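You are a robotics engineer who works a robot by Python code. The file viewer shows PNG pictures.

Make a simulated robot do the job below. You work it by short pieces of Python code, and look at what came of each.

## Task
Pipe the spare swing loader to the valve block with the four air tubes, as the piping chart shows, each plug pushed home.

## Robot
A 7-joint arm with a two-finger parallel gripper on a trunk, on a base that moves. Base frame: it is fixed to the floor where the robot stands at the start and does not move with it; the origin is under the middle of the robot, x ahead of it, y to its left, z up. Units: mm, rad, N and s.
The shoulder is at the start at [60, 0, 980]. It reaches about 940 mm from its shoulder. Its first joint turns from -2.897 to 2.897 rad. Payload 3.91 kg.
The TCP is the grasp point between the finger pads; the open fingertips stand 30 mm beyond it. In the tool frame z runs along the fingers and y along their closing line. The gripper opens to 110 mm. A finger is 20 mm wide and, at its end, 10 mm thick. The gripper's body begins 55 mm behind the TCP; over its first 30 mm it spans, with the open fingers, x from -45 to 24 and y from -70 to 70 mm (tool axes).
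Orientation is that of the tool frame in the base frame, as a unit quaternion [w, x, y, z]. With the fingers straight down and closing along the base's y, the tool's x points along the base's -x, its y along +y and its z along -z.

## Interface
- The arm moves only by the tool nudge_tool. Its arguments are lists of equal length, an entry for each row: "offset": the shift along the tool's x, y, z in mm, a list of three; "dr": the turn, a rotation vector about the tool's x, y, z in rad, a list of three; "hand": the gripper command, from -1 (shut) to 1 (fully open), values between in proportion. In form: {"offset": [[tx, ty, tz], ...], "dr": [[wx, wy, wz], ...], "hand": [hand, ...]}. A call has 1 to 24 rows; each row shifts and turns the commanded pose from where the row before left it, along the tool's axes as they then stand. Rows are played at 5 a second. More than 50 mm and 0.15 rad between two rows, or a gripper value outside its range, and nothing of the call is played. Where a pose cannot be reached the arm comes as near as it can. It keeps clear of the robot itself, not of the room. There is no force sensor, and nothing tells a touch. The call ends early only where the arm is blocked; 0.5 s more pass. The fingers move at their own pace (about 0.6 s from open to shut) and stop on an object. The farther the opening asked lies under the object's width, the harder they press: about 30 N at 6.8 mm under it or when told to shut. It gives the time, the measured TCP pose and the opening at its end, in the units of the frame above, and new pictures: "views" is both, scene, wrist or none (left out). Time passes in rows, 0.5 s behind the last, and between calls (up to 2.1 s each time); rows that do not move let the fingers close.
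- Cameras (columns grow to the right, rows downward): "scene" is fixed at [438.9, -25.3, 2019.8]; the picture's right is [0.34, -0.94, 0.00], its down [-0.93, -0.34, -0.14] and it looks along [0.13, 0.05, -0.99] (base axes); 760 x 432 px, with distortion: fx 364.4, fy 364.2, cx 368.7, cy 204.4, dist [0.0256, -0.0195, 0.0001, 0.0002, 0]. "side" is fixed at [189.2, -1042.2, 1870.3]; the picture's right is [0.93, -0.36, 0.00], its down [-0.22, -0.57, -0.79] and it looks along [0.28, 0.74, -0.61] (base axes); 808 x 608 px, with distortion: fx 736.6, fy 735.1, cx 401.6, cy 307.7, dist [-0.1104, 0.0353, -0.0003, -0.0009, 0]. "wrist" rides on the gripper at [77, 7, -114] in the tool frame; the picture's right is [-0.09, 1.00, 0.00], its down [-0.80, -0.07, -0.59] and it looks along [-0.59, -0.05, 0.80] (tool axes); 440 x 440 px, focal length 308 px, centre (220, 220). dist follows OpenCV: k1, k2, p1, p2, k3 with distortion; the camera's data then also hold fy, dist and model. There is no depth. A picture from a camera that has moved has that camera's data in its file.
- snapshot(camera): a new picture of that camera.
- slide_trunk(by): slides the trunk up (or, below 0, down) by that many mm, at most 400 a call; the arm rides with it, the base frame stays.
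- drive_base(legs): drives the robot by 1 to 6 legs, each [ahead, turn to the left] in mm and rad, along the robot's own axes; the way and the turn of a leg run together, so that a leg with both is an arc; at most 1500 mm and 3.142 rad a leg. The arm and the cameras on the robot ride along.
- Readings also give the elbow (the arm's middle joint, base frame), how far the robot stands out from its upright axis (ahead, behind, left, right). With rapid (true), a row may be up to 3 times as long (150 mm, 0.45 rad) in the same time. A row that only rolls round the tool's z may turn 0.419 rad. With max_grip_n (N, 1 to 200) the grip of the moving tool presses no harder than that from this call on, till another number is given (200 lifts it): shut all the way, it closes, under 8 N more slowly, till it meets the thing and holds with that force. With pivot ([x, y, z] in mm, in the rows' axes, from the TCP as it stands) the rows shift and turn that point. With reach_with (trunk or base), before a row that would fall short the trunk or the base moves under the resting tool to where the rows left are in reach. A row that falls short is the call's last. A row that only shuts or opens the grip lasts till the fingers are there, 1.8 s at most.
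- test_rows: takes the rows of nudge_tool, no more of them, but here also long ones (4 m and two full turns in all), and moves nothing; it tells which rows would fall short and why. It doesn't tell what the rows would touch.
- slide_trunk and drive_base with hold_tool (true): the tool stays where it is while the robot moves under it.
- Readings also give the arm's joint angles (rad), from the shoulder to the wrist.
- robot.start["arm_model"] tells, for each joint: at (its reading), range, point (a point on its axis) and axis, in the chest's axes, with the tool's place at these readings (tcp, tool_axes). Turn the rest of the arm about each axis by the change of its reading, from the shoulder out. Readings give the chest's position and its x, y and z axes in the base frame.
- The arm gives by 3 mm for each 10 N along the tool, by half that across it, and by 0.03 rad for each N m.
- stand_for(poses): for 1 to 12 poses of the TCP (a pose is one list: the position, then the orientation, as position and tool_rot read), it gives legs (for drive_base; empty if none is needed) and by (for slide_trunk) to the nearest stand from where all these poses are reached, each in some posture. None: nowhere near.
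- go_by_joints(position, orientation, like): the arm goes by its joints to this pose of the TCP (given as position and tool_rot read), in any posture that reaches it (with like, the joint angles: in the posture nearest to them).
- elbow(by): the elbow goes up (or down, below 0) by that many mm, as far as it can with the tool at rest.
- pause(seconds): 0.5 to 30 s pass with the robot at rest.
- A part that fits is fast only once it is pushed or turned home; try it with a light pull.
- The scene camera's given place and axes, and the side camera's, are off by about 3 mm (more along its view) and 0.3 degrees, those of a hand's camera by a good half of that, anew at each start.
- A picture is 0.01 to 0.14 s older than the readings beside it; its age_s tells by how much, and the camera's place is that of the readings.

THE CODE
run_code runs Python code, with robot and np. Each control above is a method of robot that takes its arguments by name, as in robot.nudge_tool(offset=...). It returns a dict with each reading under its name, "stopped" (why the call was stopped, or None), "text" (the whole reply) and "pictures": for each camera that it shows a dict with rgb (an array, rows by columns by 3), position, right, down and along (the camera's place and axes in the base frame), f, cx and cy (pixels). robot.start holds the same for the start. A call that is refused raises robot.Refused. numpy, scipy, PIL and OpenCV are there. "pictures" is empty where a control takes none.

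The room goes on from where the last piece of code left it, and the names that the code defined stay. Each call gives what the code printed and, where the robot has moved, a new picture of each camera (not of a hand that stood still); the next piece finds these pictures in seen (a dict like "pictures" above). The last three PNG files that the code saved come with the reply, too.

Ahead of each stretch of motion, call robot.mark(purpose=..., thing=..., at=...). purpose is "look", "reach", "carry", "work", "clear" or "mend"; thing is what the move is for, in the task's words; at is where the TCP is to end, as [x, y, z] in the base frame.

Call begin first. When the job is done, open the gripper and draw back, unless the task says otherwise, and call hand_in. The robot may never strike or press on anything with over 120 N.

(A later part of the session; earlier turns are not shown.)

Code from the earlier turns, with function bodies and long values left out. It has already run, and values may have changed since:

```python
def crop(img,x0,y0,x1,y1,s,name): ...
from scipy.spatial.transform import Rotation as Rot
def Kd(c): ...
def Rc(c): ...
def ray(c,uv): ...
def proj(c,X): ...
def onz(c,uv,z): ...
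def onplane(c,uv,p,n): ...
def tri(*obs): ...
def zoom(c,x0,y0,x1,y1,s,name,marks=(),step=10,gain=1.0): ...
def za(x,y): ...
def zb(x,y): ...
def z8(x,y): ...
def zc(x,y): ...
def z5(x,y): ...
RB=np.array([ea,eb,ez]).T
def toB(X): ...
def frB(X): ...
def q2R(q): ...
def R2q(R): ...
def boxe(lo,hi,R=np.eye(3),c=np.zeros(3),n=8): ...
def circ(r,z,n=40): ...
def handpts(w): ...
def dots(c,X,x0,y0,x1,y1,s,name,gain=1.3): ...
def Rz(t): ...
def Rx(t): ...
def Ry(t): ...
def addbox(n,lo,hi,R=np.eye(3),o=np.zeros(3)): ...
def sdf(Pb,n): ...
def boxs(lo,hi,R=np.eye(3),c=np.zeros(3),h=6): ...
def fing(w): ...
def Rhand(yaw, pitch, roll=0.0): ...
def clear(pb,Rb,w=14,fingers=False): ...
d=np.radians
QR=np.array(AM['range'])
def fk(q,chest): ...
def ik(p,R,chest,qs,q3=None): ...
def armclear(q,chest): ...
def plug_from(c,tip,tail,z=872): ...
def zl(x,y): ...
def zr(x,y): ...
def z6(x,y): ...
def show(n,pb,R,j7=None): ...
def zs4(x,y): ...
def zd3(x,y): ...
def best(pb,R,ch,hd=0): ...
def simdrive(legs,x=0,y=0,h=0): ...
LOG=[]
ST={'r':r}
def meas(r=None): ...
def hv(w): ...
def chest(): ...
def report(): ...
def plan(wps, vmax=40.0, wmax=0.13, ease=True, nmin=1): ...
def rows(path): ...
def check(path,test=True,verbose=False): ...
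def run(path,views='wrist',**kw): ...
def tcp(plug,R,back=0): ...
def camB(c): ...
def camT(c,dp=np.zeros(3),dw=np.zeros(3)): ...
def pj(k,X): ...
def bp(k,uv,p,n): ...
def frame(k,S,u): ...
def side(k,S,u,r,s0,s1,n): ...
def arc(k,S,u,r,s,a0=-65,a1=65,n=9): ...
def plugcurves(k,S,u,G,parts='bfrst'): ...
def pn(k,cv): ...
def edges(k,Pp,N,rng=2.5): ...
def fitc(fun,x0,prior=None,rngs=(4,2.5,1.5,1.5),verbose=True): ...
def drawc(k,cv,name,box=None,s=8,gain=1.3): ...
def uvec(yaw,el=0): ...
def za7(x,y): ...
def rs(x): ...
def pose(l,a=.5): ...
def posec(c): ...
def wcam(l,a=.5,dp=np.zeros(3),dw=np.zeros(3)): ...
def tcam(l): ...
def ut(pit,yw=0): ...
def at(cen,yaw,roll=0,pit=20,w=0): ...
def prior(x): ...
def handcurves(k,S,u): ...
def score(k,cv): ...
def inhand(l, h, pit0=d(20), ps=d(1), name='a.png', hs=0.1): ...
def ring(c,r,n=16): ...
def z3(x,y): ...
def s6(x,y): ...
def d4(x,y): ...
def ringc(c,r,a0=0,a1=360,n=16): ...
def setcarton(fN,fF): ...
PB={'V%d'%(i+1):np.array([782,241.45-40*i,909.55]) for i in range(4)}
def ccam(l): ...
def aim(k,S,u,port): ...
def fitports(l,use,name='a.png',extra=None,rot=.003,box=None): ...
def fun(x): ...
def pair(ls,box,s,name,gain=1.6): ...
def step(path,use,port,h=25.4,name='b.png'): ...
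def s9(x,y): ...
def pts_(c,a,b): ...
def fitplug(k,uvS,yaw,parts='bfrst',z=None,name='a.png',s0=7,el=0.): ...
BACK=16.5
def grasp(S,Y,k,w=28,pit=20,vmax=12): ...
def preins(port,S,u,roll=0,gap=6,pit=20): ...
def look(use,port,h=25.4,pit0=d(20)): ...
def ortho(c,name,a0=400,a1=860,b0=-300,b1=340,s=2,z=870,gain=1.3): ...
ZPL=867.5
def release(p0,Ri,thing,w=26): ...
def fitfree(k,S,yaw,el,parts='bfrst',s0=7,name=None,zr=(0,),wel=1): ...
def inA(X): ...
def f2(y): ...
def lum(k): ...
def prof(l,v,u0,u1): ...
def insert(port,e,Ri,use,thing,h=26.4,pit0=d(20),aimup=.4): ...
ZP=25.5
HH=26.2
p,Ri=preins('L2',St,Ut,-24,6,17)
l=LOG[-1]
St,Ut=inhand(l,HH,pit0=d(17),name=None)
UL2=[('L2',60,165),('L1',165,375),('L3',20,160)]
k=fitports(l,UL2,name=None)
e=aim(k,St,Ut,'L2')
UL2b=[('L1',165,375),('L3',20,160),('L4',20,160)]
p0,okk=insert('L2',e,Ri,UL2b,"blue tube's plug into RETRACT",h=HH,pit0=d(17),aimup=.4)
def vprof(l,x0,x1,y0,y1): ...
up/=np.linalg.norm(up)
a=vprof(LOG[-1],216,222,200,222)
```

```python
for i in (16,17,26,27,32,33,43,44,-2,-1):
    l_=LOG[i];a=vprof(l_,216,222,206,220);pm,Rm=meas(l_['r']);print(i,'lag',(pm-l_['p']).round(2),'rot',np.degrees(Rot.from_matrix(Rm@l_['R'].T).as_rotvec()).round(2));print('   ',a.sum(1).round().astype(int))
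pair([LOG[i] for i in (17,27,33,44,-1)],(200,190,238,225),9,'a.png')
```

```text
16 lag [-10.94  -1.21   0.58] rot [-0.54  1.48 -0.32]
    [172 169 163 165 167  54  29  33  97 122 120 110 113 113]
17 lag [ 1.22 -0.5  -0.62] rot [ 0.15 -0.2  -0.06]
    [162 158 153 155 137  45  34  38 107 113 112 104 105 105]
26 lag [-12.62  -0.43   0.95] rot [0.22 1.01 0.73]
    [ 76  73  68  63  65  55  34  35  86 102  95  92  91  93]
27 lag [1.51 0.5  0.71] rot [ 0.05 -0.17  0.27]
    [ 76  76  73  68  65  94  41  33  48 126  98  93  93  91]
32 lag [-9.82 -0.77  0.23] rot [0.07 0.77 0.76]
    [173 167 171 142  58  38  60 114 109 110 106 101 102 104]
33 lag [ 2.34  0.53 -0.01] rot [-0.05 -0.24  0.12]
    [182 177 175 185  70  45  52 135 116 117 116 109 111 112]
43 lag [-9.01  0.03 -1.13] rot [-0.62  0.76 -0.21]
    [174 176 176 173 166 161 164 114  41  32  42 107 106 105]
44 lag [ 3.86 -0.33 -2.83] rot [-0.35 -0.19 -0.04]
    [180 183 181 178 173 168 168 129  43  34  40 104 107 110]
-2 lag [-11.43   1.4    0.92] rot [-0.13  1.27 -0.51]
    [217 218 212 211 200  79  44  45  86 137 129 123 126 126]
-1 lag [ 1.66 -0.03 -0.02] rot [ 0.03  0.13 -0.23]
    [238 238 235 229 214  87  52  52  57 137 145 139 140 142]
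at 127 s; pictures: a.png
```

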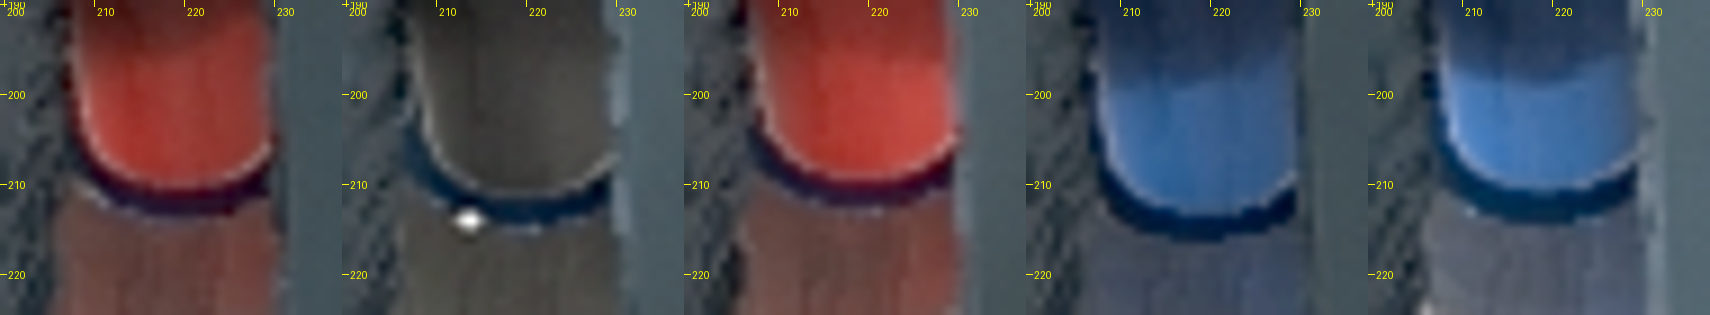

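```python
robot.mark(purpose="work",thing="blue tube's plug in RETRACT, light pull",at=frB(p0+[7.8,0,0]).round().tolist())
run([(p0+[7.8,0,0]-.3*up,Ri,0)])
e3=look(UL2b,'L2',27.3,d(17));pair(LOG[-3:],(195,180,240,235),7,'b.png')
a=vprof(LOG[-1],216,222,206,220);print(a.sum(1).round().astype(int))
```

```text
t 127.8 stopped None TCP(b) [755.68 -39.53 933.3 ] err [ 3.36 -0.11 -0.12] rot err [ 0.12 -0.18 -0.03] w 11.7 q [-0.88  0.99 -0.58  1.59 -0.05  0.55  0.45] chest z 1160.7 arm (67, 'flaps')
rms 0.57 med 0.32
in hand S [-16.16   0.01  31.76] h 27.22 pitch,yaw [15.67  2.93] tip px [223.42 217.05]
rms 0.19 med 0.09
hand shift [ 4.05 -0.45 -0.55] turn [0.01 0.03 0.04] | read [ 2.98 -0.68  0.3 ] [ 0.1  -0.07  0.03]
   >>> shoulder-port [-0.89  0.47  0.22]
[248 248 247 243 222  99  63  56  60 140 159 149 149 147]
at 128 s; pictures: scene, wrist, side, b.png
```

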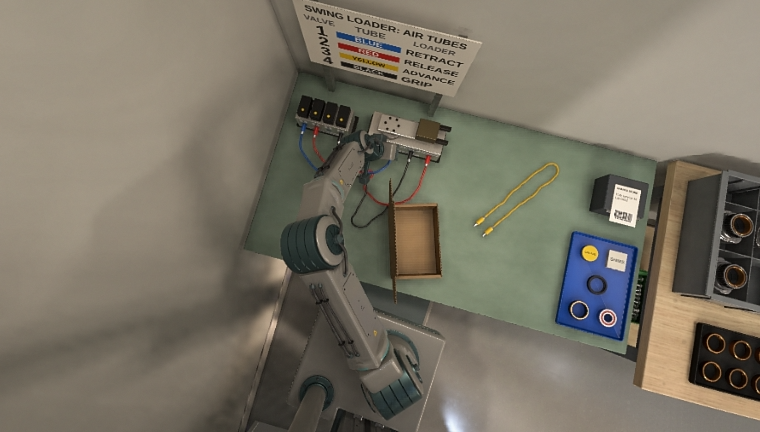

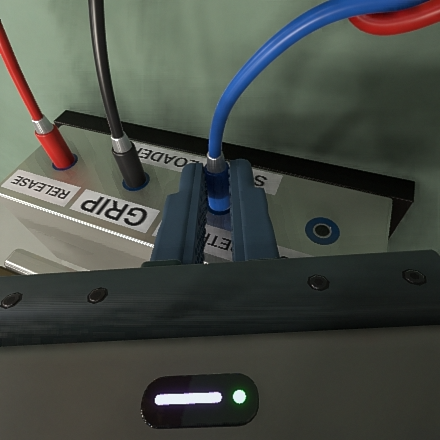

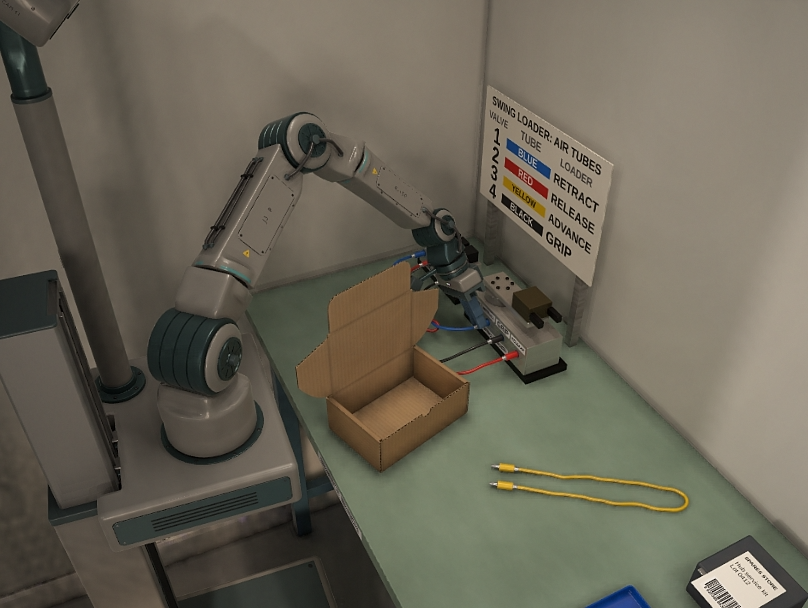

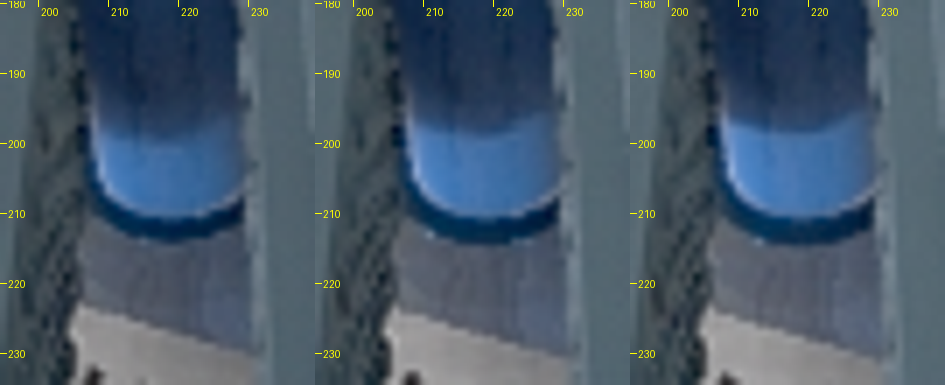

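```python
print(QR)
ortho(seen['scene'],'a.png',540,920,-620,-300,3)
zoom(seen['side'],470,440,710,530,6,'b.png',step=10)
ch=chest();print('chest',ch,'q',ST['r']['joint angles'])
cen=np.array([607,-406,ZPL])
for pit in (20,12):
  for yaw in (144.5,138):
    R=Rhand(d(yaw),d(pit));p=tcp(cen,R)
    for q3 in (-.6,-.3,0,.3,.6):
        q,e=ik(frB(p),RB@R,ch,np.array([-.5,1,q3,1.5,0,.5,-2.8]),q3);print(pit,yaw,q3,q,round(e,2),armclear(q,ch))
```

```text
[[-2.86  2.86]
 [-1.47  2.06]
 [-2.57  2.57]
 [ 0.03  2.57]
 [-2.86  2.86]
 [-2.01  2.01]
 [-3.    3.  ]]
chest [ 134.5 -166.1 1160.7] q [-0.88, 0.99, -0.578, 1.595, -0.049, 0.546, 0.452]
20 144.5 -0.6 [ 0.01  1.06 -0.6   1.59  0.63  1.08 -3.48] 0.0 (50, 'lid')
20 144.5 -0.3 [ 0.21  0.98 -0.3   1.59  0.34  0.99 -3.28] 0.0 (78, 'lid')
20 144.5 0 [ 0.41  0.95  0.    1.59  0.05  0.95 -3.06] 0.0 (100, 'lid')
20 144.5 0.3 [ 0.62  0.98  0.3   1.59 -0.25  0.97 -2.83] 0.0 (115, 'flaps')
20 144.5 0.6 [ 0.81  1.06  0.6   1.59 -0.55  1.05 -2.62] 0.0 (117, 'flaps')
20 138 -0.6 [ 0.02  1.05 -0.6   1.59  0.67  1.09 -3.41] 0.0 (52, 'lid')
20 138 -0.3 [ 0.22  0.97 -0.3   1.59  0.38  0.99 -3.21] 0.0 (80, 'lid')
20 138 0 [ 0.43  0.95  0.    1.59  0.09  0.94 -2.99] 0.0 (102, 'lid')
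20 138 0.3 [ 0.63  0.97  0.3   1.59 -0.21  0.95 -2.76] 0.0 (116, 'flaps')
20 138 0.6 [ 0.83  1.05  0.6   1.59 -0.51  1.02 -2.54] 0.0 (117, 'flaps')
12 144.5 -0.6 [-0.02  0.99 -0.6   1.72  0.69  0.89 -3.54] 0.0 (58, 'lid')
12 144.5 -0.3 [ 0.19  0.91 -0.3   1.72  0.37  0.79 -3.31] 0.0 (85, 'lid')
12 144.5 0 [ 0.4   0.88 -0.    1.72  0.04  0.75 -3.05] 0.0 (105, 'lid')
12 144.5 0.3 [ 0.62  0.91  0.3   1.72 -0.3   0.77 -2.78] 0.0 (117, 'flaps')
12 144.5 0.6 [ 0.83  0.99  0.6   1.72 -0.63  0.87 -2.53] 0.0 (119, 'flaps')
12 138 -0.6 [-0.01  0.99 -0.6   1.72  0.72  0.9  -3.46] 0.0 (59, 'lid')
12 138 -0.3 [ 0.2   0.91 -0.3   1.72  0.4   0.79 -3.23] 0.0 (86, 'lid')
12 138 0 [ 0.41  0.88  0.    1.72  0.07  0.75 -2.97] 0.0 (106, 'lid')
12 138 0.3 [ 0.63  0.91  0.3   1.72 -0.27  0.76 -2.7 ] 0.0 (118, 'flaps')
12 138 0.6 [ 0.84  0.99  0.6   1.72 -0.61  0.85 -2.44] 0.0 (119, 'flaps')
at 128 s; pictures: a.png, b.png
```

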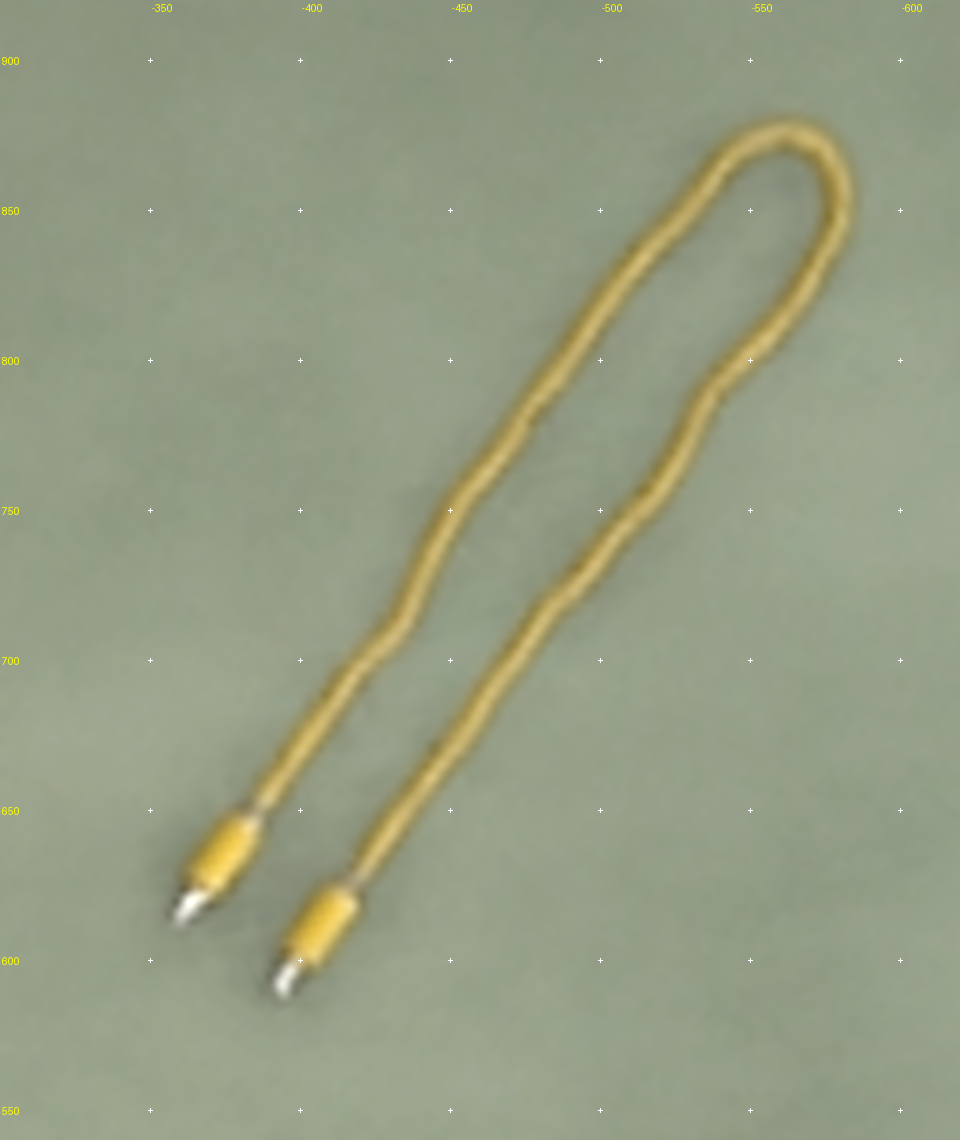

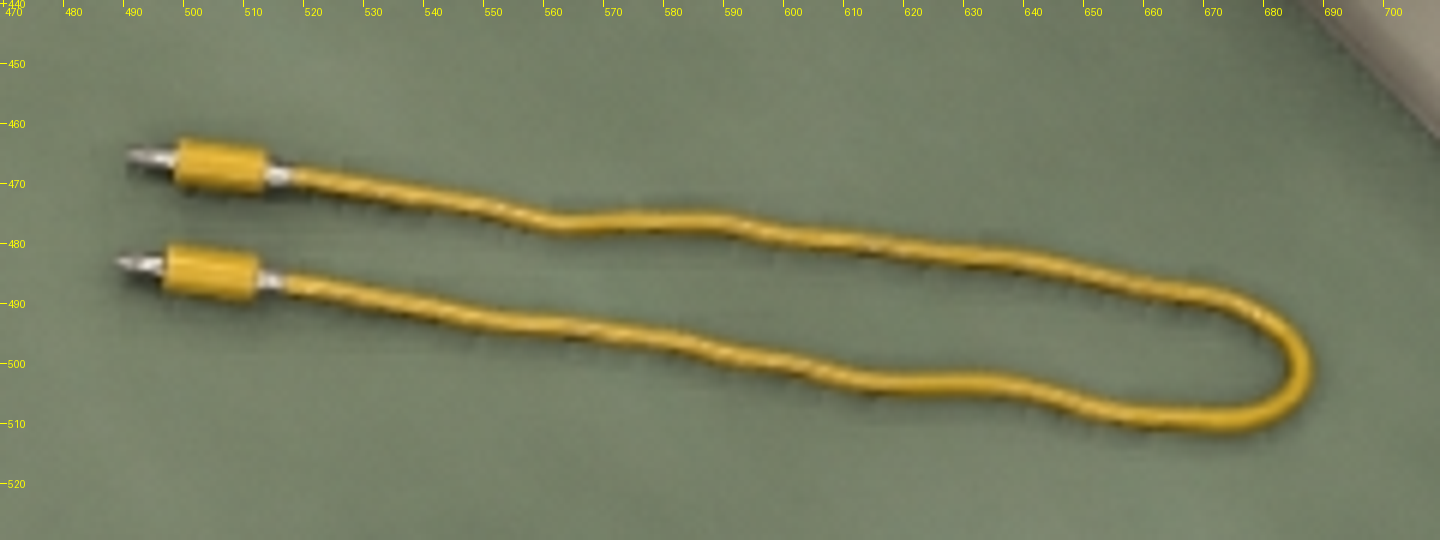

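```python
pn_=p0+[11.8,0,0]-.3*up
ST0=dict(ST);ST.update(p=pn_,R=Ri,w=26)
Yy=d(146);Rg=Rhand(Yy,d(20));cy2=np.array([607,-406,ZPL]);pgy=tcp(cy2,Rg)
ret=pn_-Ri@[0,0,36]+[-4,0,0]
wps=[(ret,Ri,26),at([738,-35,985],8,-12,9,26),at([735,-90,1020],35,0,5,26),at([715,-200,1020],78,0,8,26),at([660,-330,975],120,0,15,26),(pgy-Rg@[0,0,42],Rg,26)]
path=plan(wps,vmax=45,wmax=.14);check(path,test=False,verbose=True)
print(robot.test_rows(**rows(path[1::2]+([path[-1]] if len(path)%2 else [])))['text'])
ST.update(ST0)
```

```text
[744.76 -27.26 956.6 ] (np.float64(19.4), 'loader') (88, 'flaps') [-0.92  0.94 -0.59  1.62 -0.06  0.58  0.46]
[736.95 -26.3  985.12] (np.float64(30.1), 'loader') (90, 'lid') [-0.86  0.83 -0.52  1.65 -0.04  0.62  0.35]
[ 733.47  -29.5  1006.29] (np.float64(45.7), 'loader') (88, 'lid') [-0.74  0.75 -0.41  1.65  0.02  0.67  0.19]
[ 733.27  -36.79 1020.44] (np.float64(44.0), 'lid') (89, 'lid') [-0.64  0.7  -0.33  1.65  0.05  0.69  0.02]
[ 733.25  -52.25 1032.91] (np.float64(36.2), 'lid') (91, 'lid') [-0.53  0.66 -0.25  1.66  0.07  0.72 -0.17]
[ 733.23  -71.82 1041.92] (np.float64(35.0), 'lid') (97, 'lid') [-0.42  0.63 -0.17  1.66  0.1   0.75 -0.36]
[ 733.18  -91.18 1045.4 ] (np.float64(41.3), 'head') (104, 'lid') [-0.31  0.63 -0.1   1.64  0.13  0.8  -0.56]
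[ 732.26 -109.49 1045.4 ] (np.float64(40.8), 'head') (105, 'lid') [-0.24  0.62 -0.05  1.66  0.13  0.79 -0.72]
[ 729.84 -128.78 1045.38] (np.float64(42.2), 'head') (107, 'lid') [-0.16  0.61 -0.01  1.67  0.12  0.79 -0.89]
[ 726.28 -148.92 1045.36] (np.float64(45.2), 'head') (109, 'lid') [-0.09  0.61  0.04  1.68  0.11  0.79 -1.06]
[ 721.9  -169.79 1045.32] (np.float64(49.7), 'head') (111, 'lid') [-0.01  0.6   0.08  1.69  0.1   0.8  -1.23]
[ 717.05 -191.27 1045.28] (np.float64(56.1), 'jaws') (114, 'lid') [ 0.06  0.6   0.12  1.7   0.09  0.82 -1.4 ]
[ 711.79 -213.34 1044.79] (np.float64(62.5), 'jaws') (116, 'lid') [ 0.14  0.61  0.16  1.7   0.08  0.84 -1.57]
[ 704.45 -236.55 1040.8 ] (np.float64(74.8), 'jaws') (117, 'lid') [ 0.22  0.62  0.2   1.69  0.07  0.87 -1.75]
[ 695.27 -260.7  1033.46] (np.float64(70.2), 'carton') (119, 'lid') [ 0.3   0.64  0.23  1.69  0.05  0.89 -1.92]
[ 684.96 -285.37 1023.64] (np.float64(75.1), 'carton') (119, 'flaps') [ 0.37  0.67  0.26  1.69  0.03  0.92 -2.08]
[ 674.2  -310.19 1012.24] (np.float64(87.1), 'carton') (119, 'flaps') [ 0.44  0.7   0.29  1.68 -0.    0.94 -2.24]
[ 663.7  -334.74 1000.12] (np.float64(97.0), 'carton') (119, 'flaps') [ 0.5   0.74  0.31  1.66 -0.04  0.97 -2.4 ]
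[ 653.36 -359.05  985.12] (np.float64(111.4), 'carton') (119, 'flaps') [ 0.54  0.78  0.32  1.63 -0.09  1.01 -2.54]
[ 642.52 -383.44  965.14] (np.float64(128.9), 'carton') (118, 'flaps') [ 0.58  0.84  0.32  1.6  -0.15  1.04 -2.67]
[ 631.29 -407.89  941.94] (np.float64(147.4), 'carton') (117, 'flaps') [ 0.61  0.9   0.32  1.56 -0.21  1.06 -2.8 ]
[ 626.14 -418.91  930.93] (np.float64(154.3), 'carton') (117, 'flaps') [ 0.62  0.93  0.32  1.54 -0.24  1.07 -2.86]
22 rows; hand (np.float64(19.4), 'loader') 0 arm (88, 'flaps') q end [ 0.62  0.93  0.32  1.54 -0.24  1.07 -2.86]
every row is in reach
at 128 s; pictures: scene, wrist, side
```

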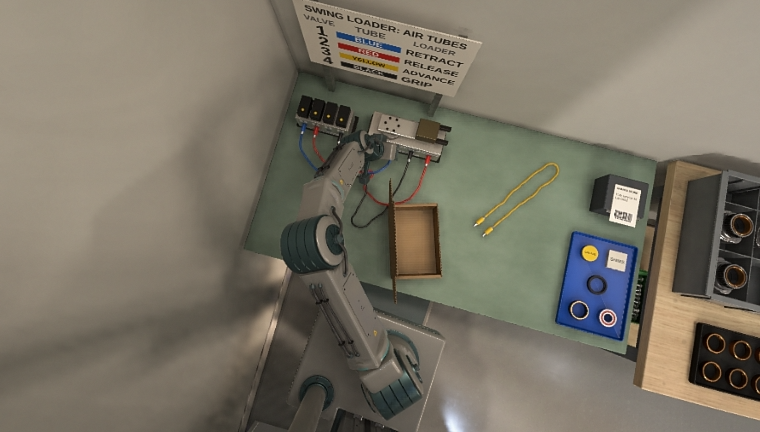

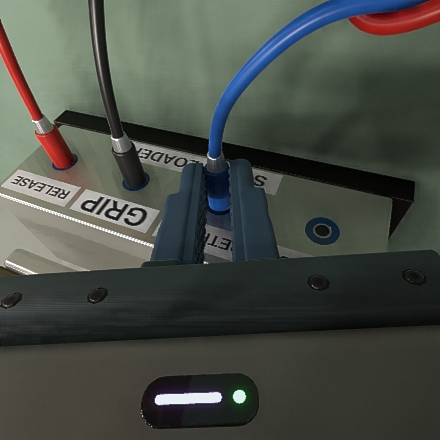

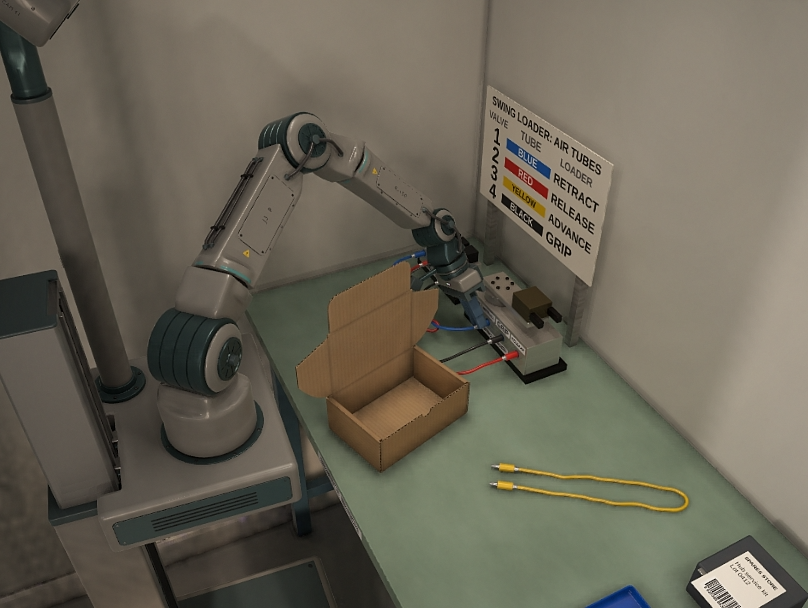

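```python
robot.mark(purpose="clear",thing="blue tube's plug in RETRACT",at=frB(path[1][0]).round().tolist())
run([(pn_,Ri,0),(pn_,Ri,26)],views=None)
run(path[:2]);LOG[-1]['m']=posec(LOG[-1]['c']);lrel=LOG[-1]
robot.mark(purpose="reach",thing="yellow tube's first plug",at=frB(pgy).round().tolist())
r=run(path[2:]);l=LOG[-1];l['m']=posec(l['c'])
zoom(lrel['c'],0,0,440,280,3,'a.png',step=20,gain=1.5)
```

```text
t 128.5 stopped None TCP(b) [757.04 -36.64 933.  ] err [ 0.72  2.78 -0.42] rot err [-0.13  0.21  0.09] w 26.6 q [-0.87  1.   -0.57  1.58 -0.05  0.56  0.45] chest z 1160.9 arm (68, 'flaps')
t 129.5 stopped None TCP(b) [735.79 -25.01 981.1 ] err [-1.16  1.3  -4.02] rot err [ 0.06 -0.12  0.28] w 26.6 q [-0.85  0.84 -0.52  1.66 -0.04  0.6   0.36] chest z 1159.3 arm (85, 'lid')
t 133.9 stopped None TCP(b) [ 626.72 -416.86  934.5 ] err [0.58 2.05 3.57] rot err [-0.15  0.13  0.5 ] w 26.6 q [ 0.64  0.93  0.34  1.54 -0.26  1.08 -2.85] chest z 1160.1 arm (117, 'flaps')
at 134 s; pictures: scene, wrist, side, a.png
```

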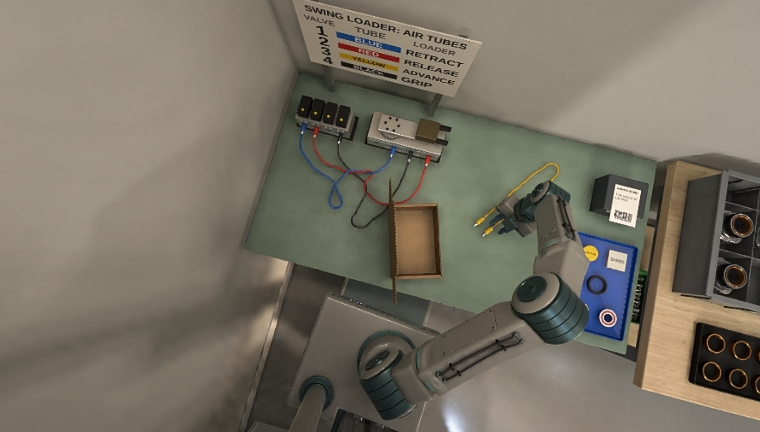

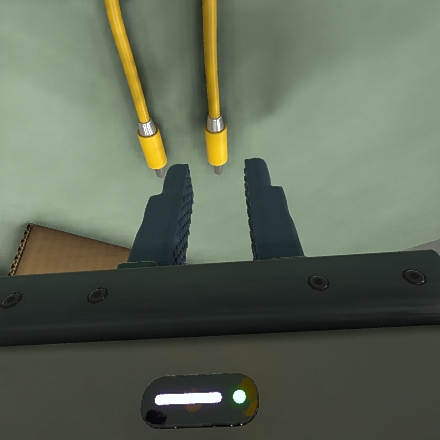

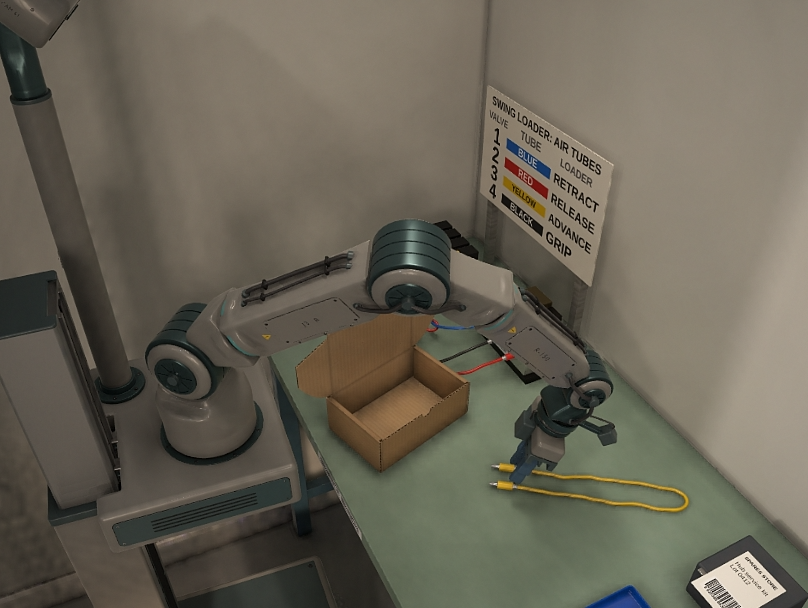

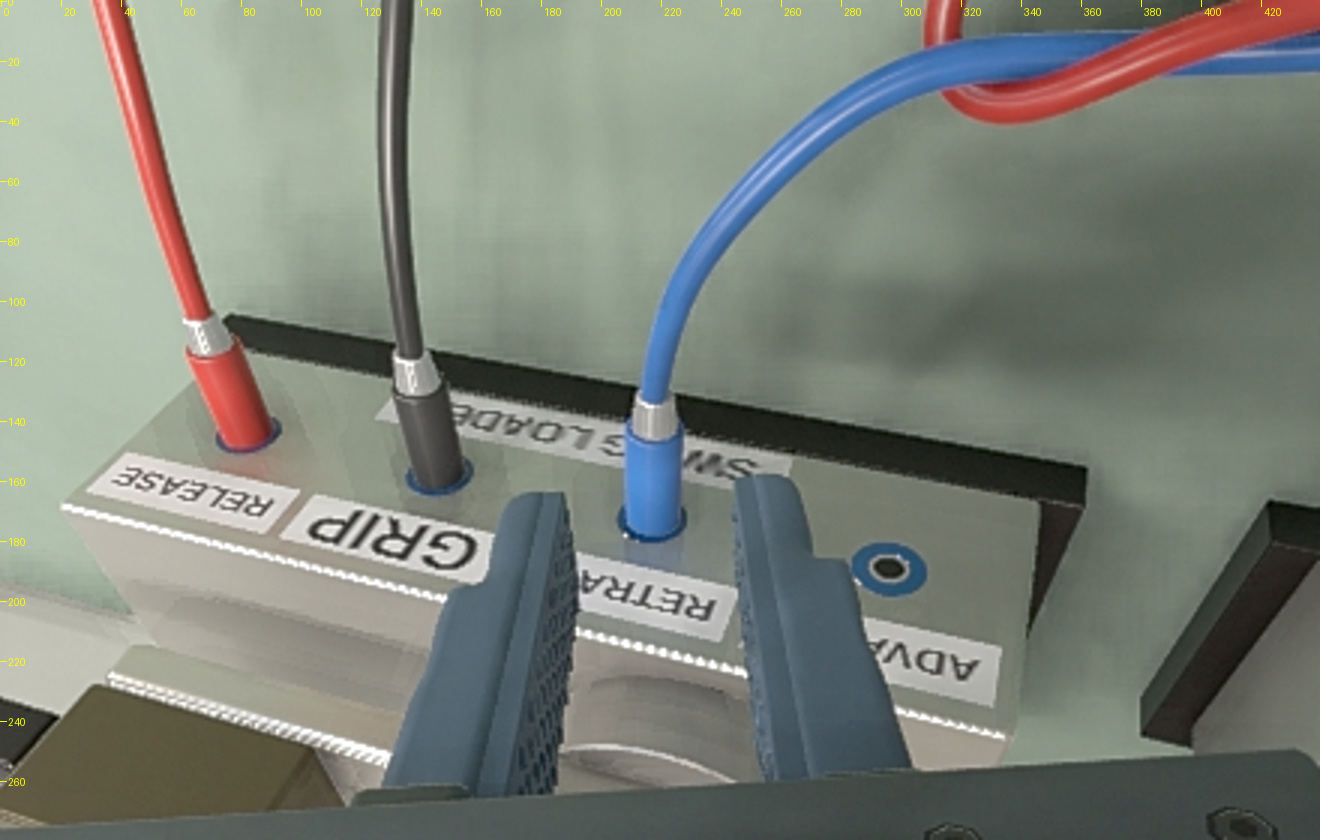

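```python
scY=seen['scene'];sdY=seen['side']
ortho(scY,'b.png',400,860,-240,340,2,z=895)
k=wcam(l);SY,YY=fitplug(k,(217.5,163),d(146),name='a.png')
zoom(sdY,400,290,540,400,8,'c.png',step=10,gain=1.3)
```

```text
rms 0.36 med 0.2
shoulder [ 599.38 -399.71] yaw 144.2 | free [ 601.46 -401.27  869.99] [144.19  -0.8 ]
at 134 s; pictures: b.png, a.png, c.png
```

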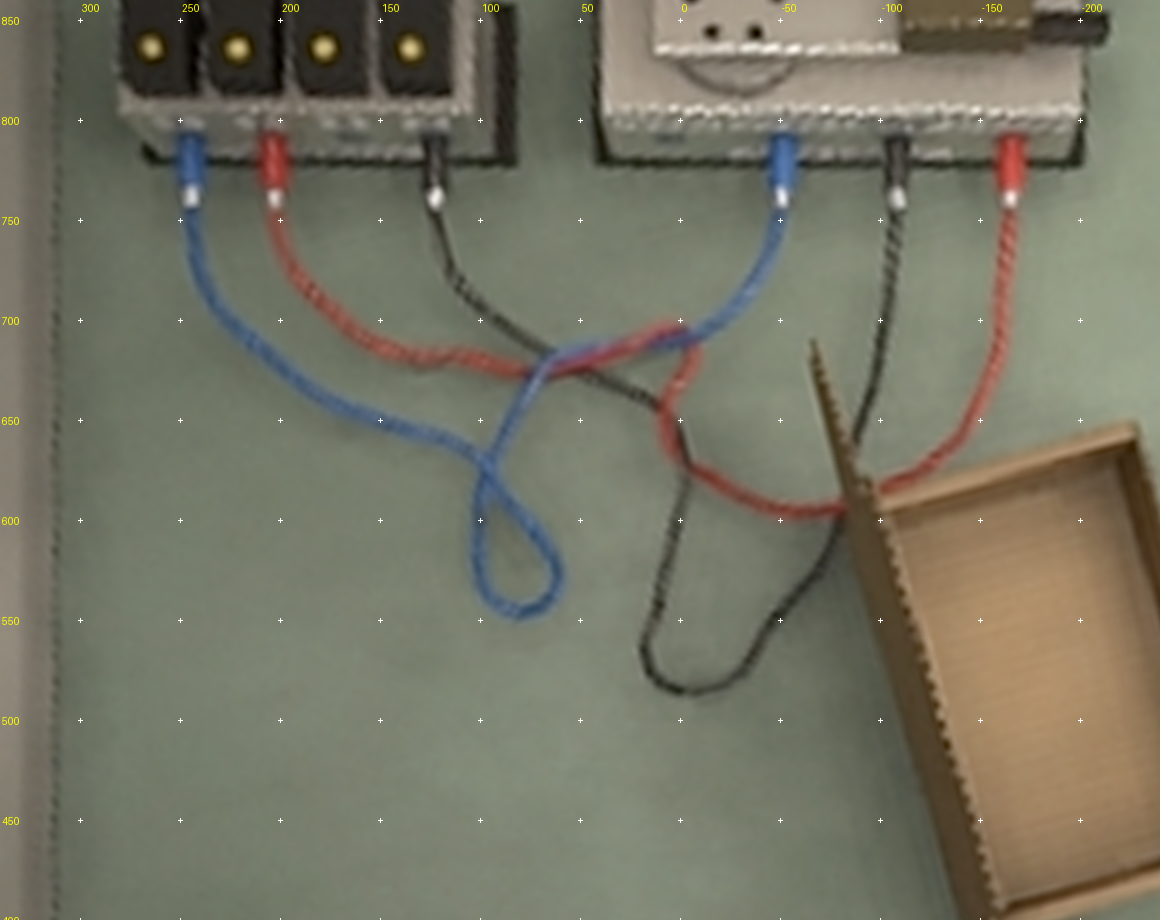

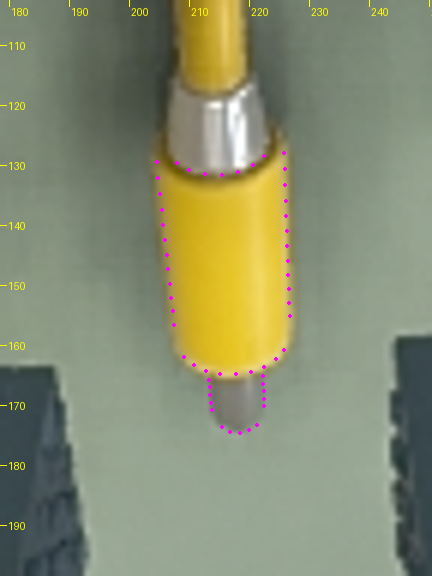

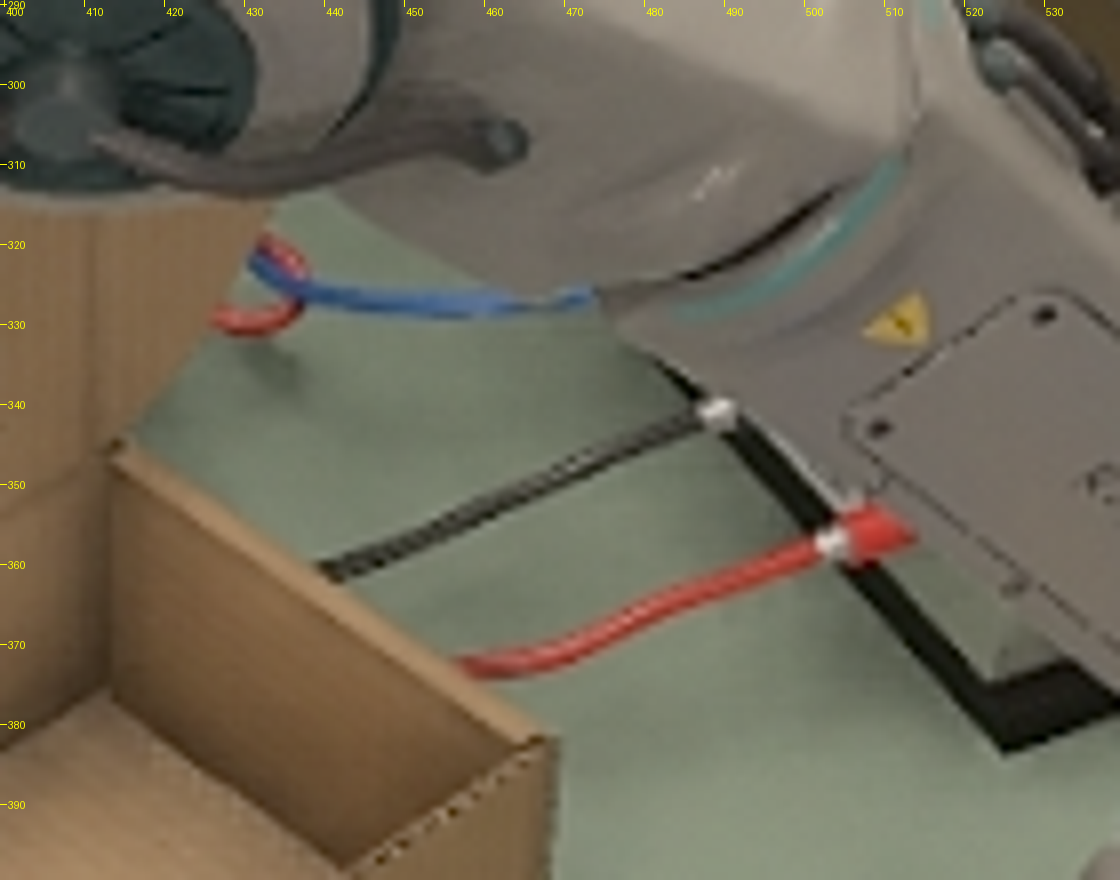

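```python
def snapl():
    r=robot.snapshot(camera='wrist');l=dict(c=r['pictures']['wrist'],p=ST['p'].copy(),R=ST['R'].copy(),r=r);l['m']=posec(l['c']);LOG.append(l);print('snap err',l['m'][0]-l['p'],np.degrees(Rot.from_matrix(l['m'][1]@l['R'].T).as_rotvec()));return l
l=snapl();k=wcam(l)
SY2,YY2=fitplug(k,(217.5,163),d(145),name=None)
SY1,YY1=fitplug(k,(157,166),d(145),name='a.png')
print(BACK,ZP)
```

```text
snap err [0.19 0.28 3.59] [-0.11  0.16  0.46]
rms 0.37 med 0.21
shoulder [ 599.38 -399.71] yaw 144.2 | free [ 601.4  -401.23  869.92] [144.18  -0.78]
rms 0.5 med 0.26
shoulder [ 622.31 -367.79] yaw 144.4 | free [ 624.33 -370.42  870.64] [144.3   -0.61]
16.5 25.5
at 134 s; pictures: a.png
```

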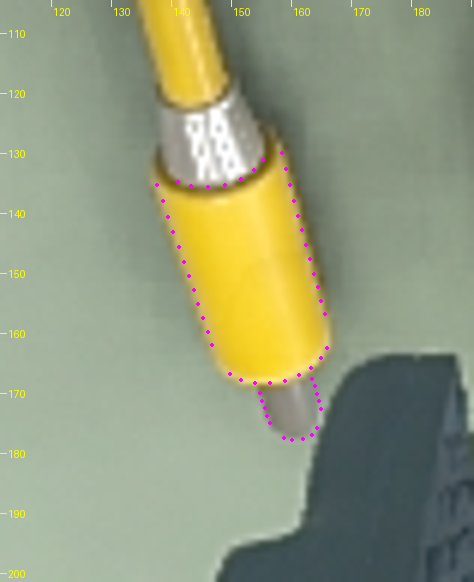

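```python
ZP=26.2
Rg=Rhand(YY1,d(20));pg=tcp(SY1+.4*(-uvec(YY1))*0-16.8*uvec(YY1),Rg)-(k['p']-ST['p'])*[1,1,0];print(pg)
robot.mark(purpose="reach",thing="yellow tube's first plug",at=frB(pg).round().tolist())
path=plan([(pg-Rg@[0,0,24],Rg,26),(pg,Rg,26)],vmax=16);check(path,test=False)
for p_,_,_ in path: print(Rg.T@(p_-pg))
r=run(path+[(pg,Rg,0)]);l=LOG[-1];l['m']=posec(l['c'])
HH=26.4;St,Ut=inhand(l,HH,pit0=d(20),ps=d(3))
```

```text
[ 643.15 -382.93  892.12]
6 rows; hand (np.float64(119.4), 'carton') 5 arm (109, 'lid') q end [ 0.57  1.01  0.34  1.53 -0.26  1.   -2.76]
[ -4.69  27.97 -38.58]
[ -2.13  12.99 -34.99]
[ -0.48   3.19 -28.7 ]
[  0.14  -1.02 -20.53]
[ 0.22 -1.39 -7.15]
[0. 0. 0.]
t 135.9 stopped None TCP(b) [ 644.69 -382.02  890.9 ] err [ 1.54  0.91 -1.22] rot err [ 0.03 -0.09  0.15] w 11.7 q [ 0.57  1.    0.34  1.53 -0.26  1.   -2.77] chest z 1160.1 arm (110, 'lid')
rms 0.38 med 0.29
in hand S [-17.91  -0.28  32.54] h 26.35 pitch,yaw [19.07 -0.25] tip px [221.87 217.71]
at 136 s; pictures: scene, wrist, side, a.png
```

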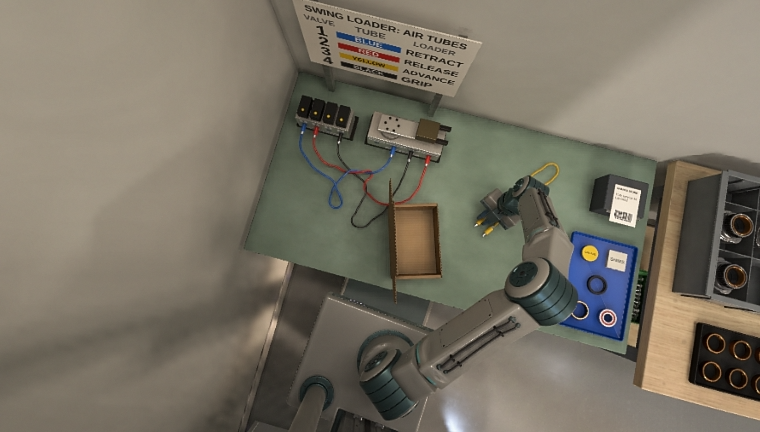

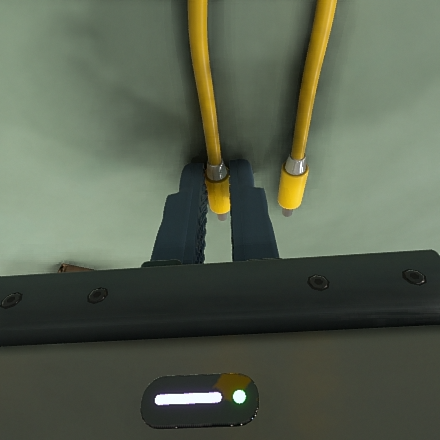

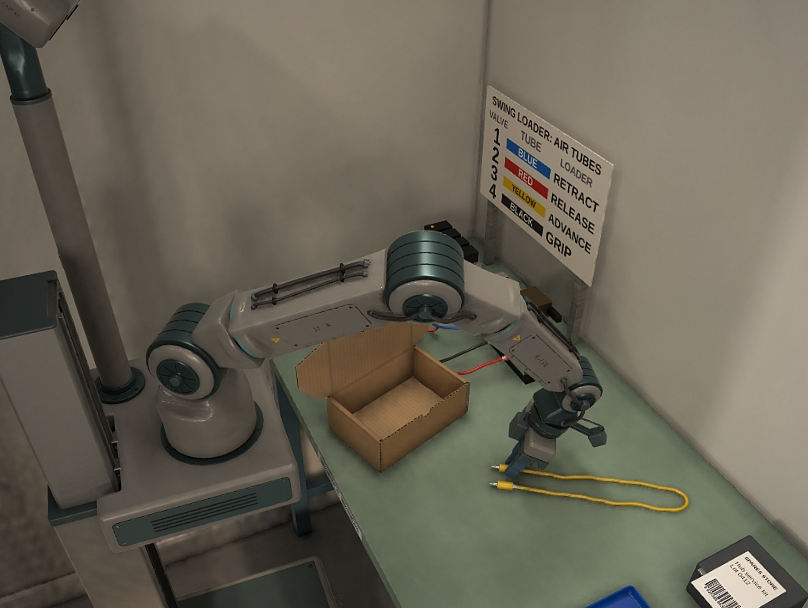

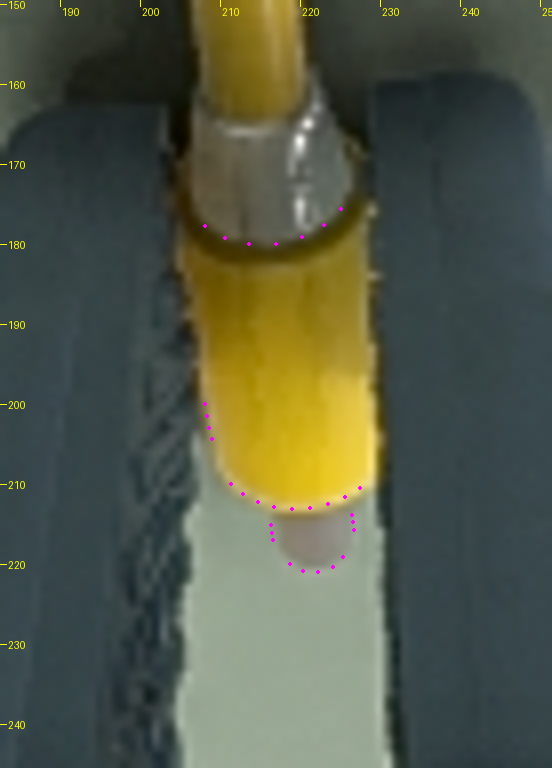

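```python
HH=25.8
Rf=Rhand(0,d(20),d(-10));robot.mark(purpose="carry",thing="yellow tube's first plug to ADVANCE",at=frB(tcp(PB['L1']-[34,0,0],Rf)).round().tolist())
wps=[at([645,-383,930],141,0,19),at([680,-392,1090],122,0,14),at([722,-385,1290],94,0,8)]
path=plan(wps,vmax=34,wmax=.12);check(path,test=False)
r=run(path);LOG[-1]['m']=posec(LOG[-1]['c'])
```

```text
14 rows; hand (np.float64(124.7), 'carton') 0 arm (112, 'lid') q end [ 0.44  0.62  0.27  0.87 -0.03  1.72 -1.95]
t 139.1 stopped None TCP(b) [ 724.76 -385.96 1316.  ] err [2.51 2.68 0.05] rot err [-0.19  0.18  0.02] w 11.7 q [ 0.45  0.63  0.28  0.85 -0.04  1.74 -1.94] chest z 1160.1 arm (120, 'flaps')
at 139 s; pictures: scene, wrist, side
```

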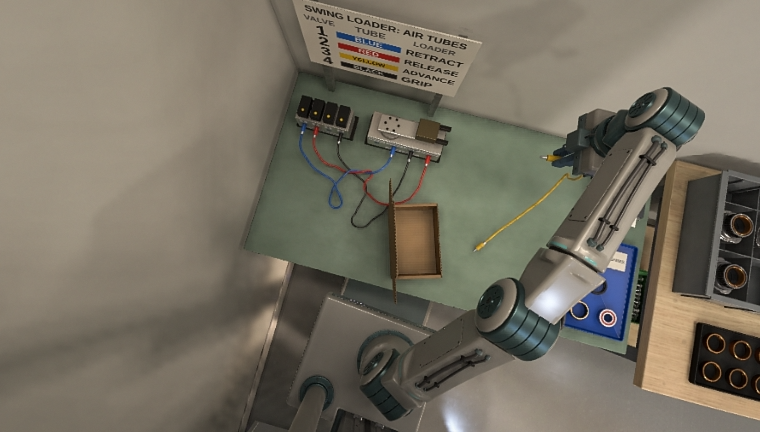

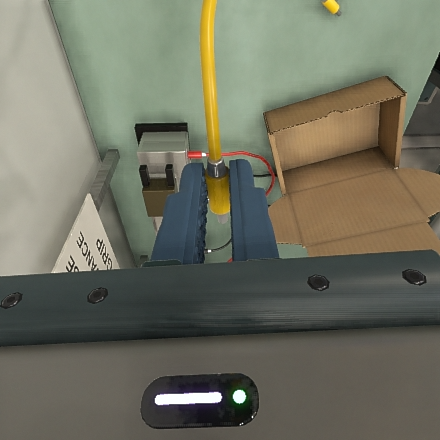

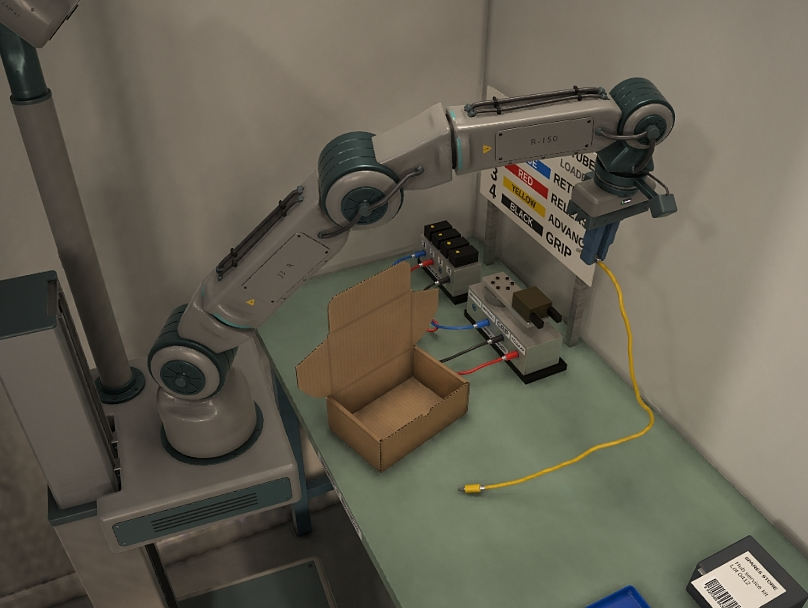

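```python
sc=seen['scene'];sd=seen['side']
zoom(sc,460,130,620,270,7,'a.png',step=10)
zoom(sd,440,230,680,510,4,'b.png',step=20)
```

```text
at 139 s; pictures: a.png, b.png
```

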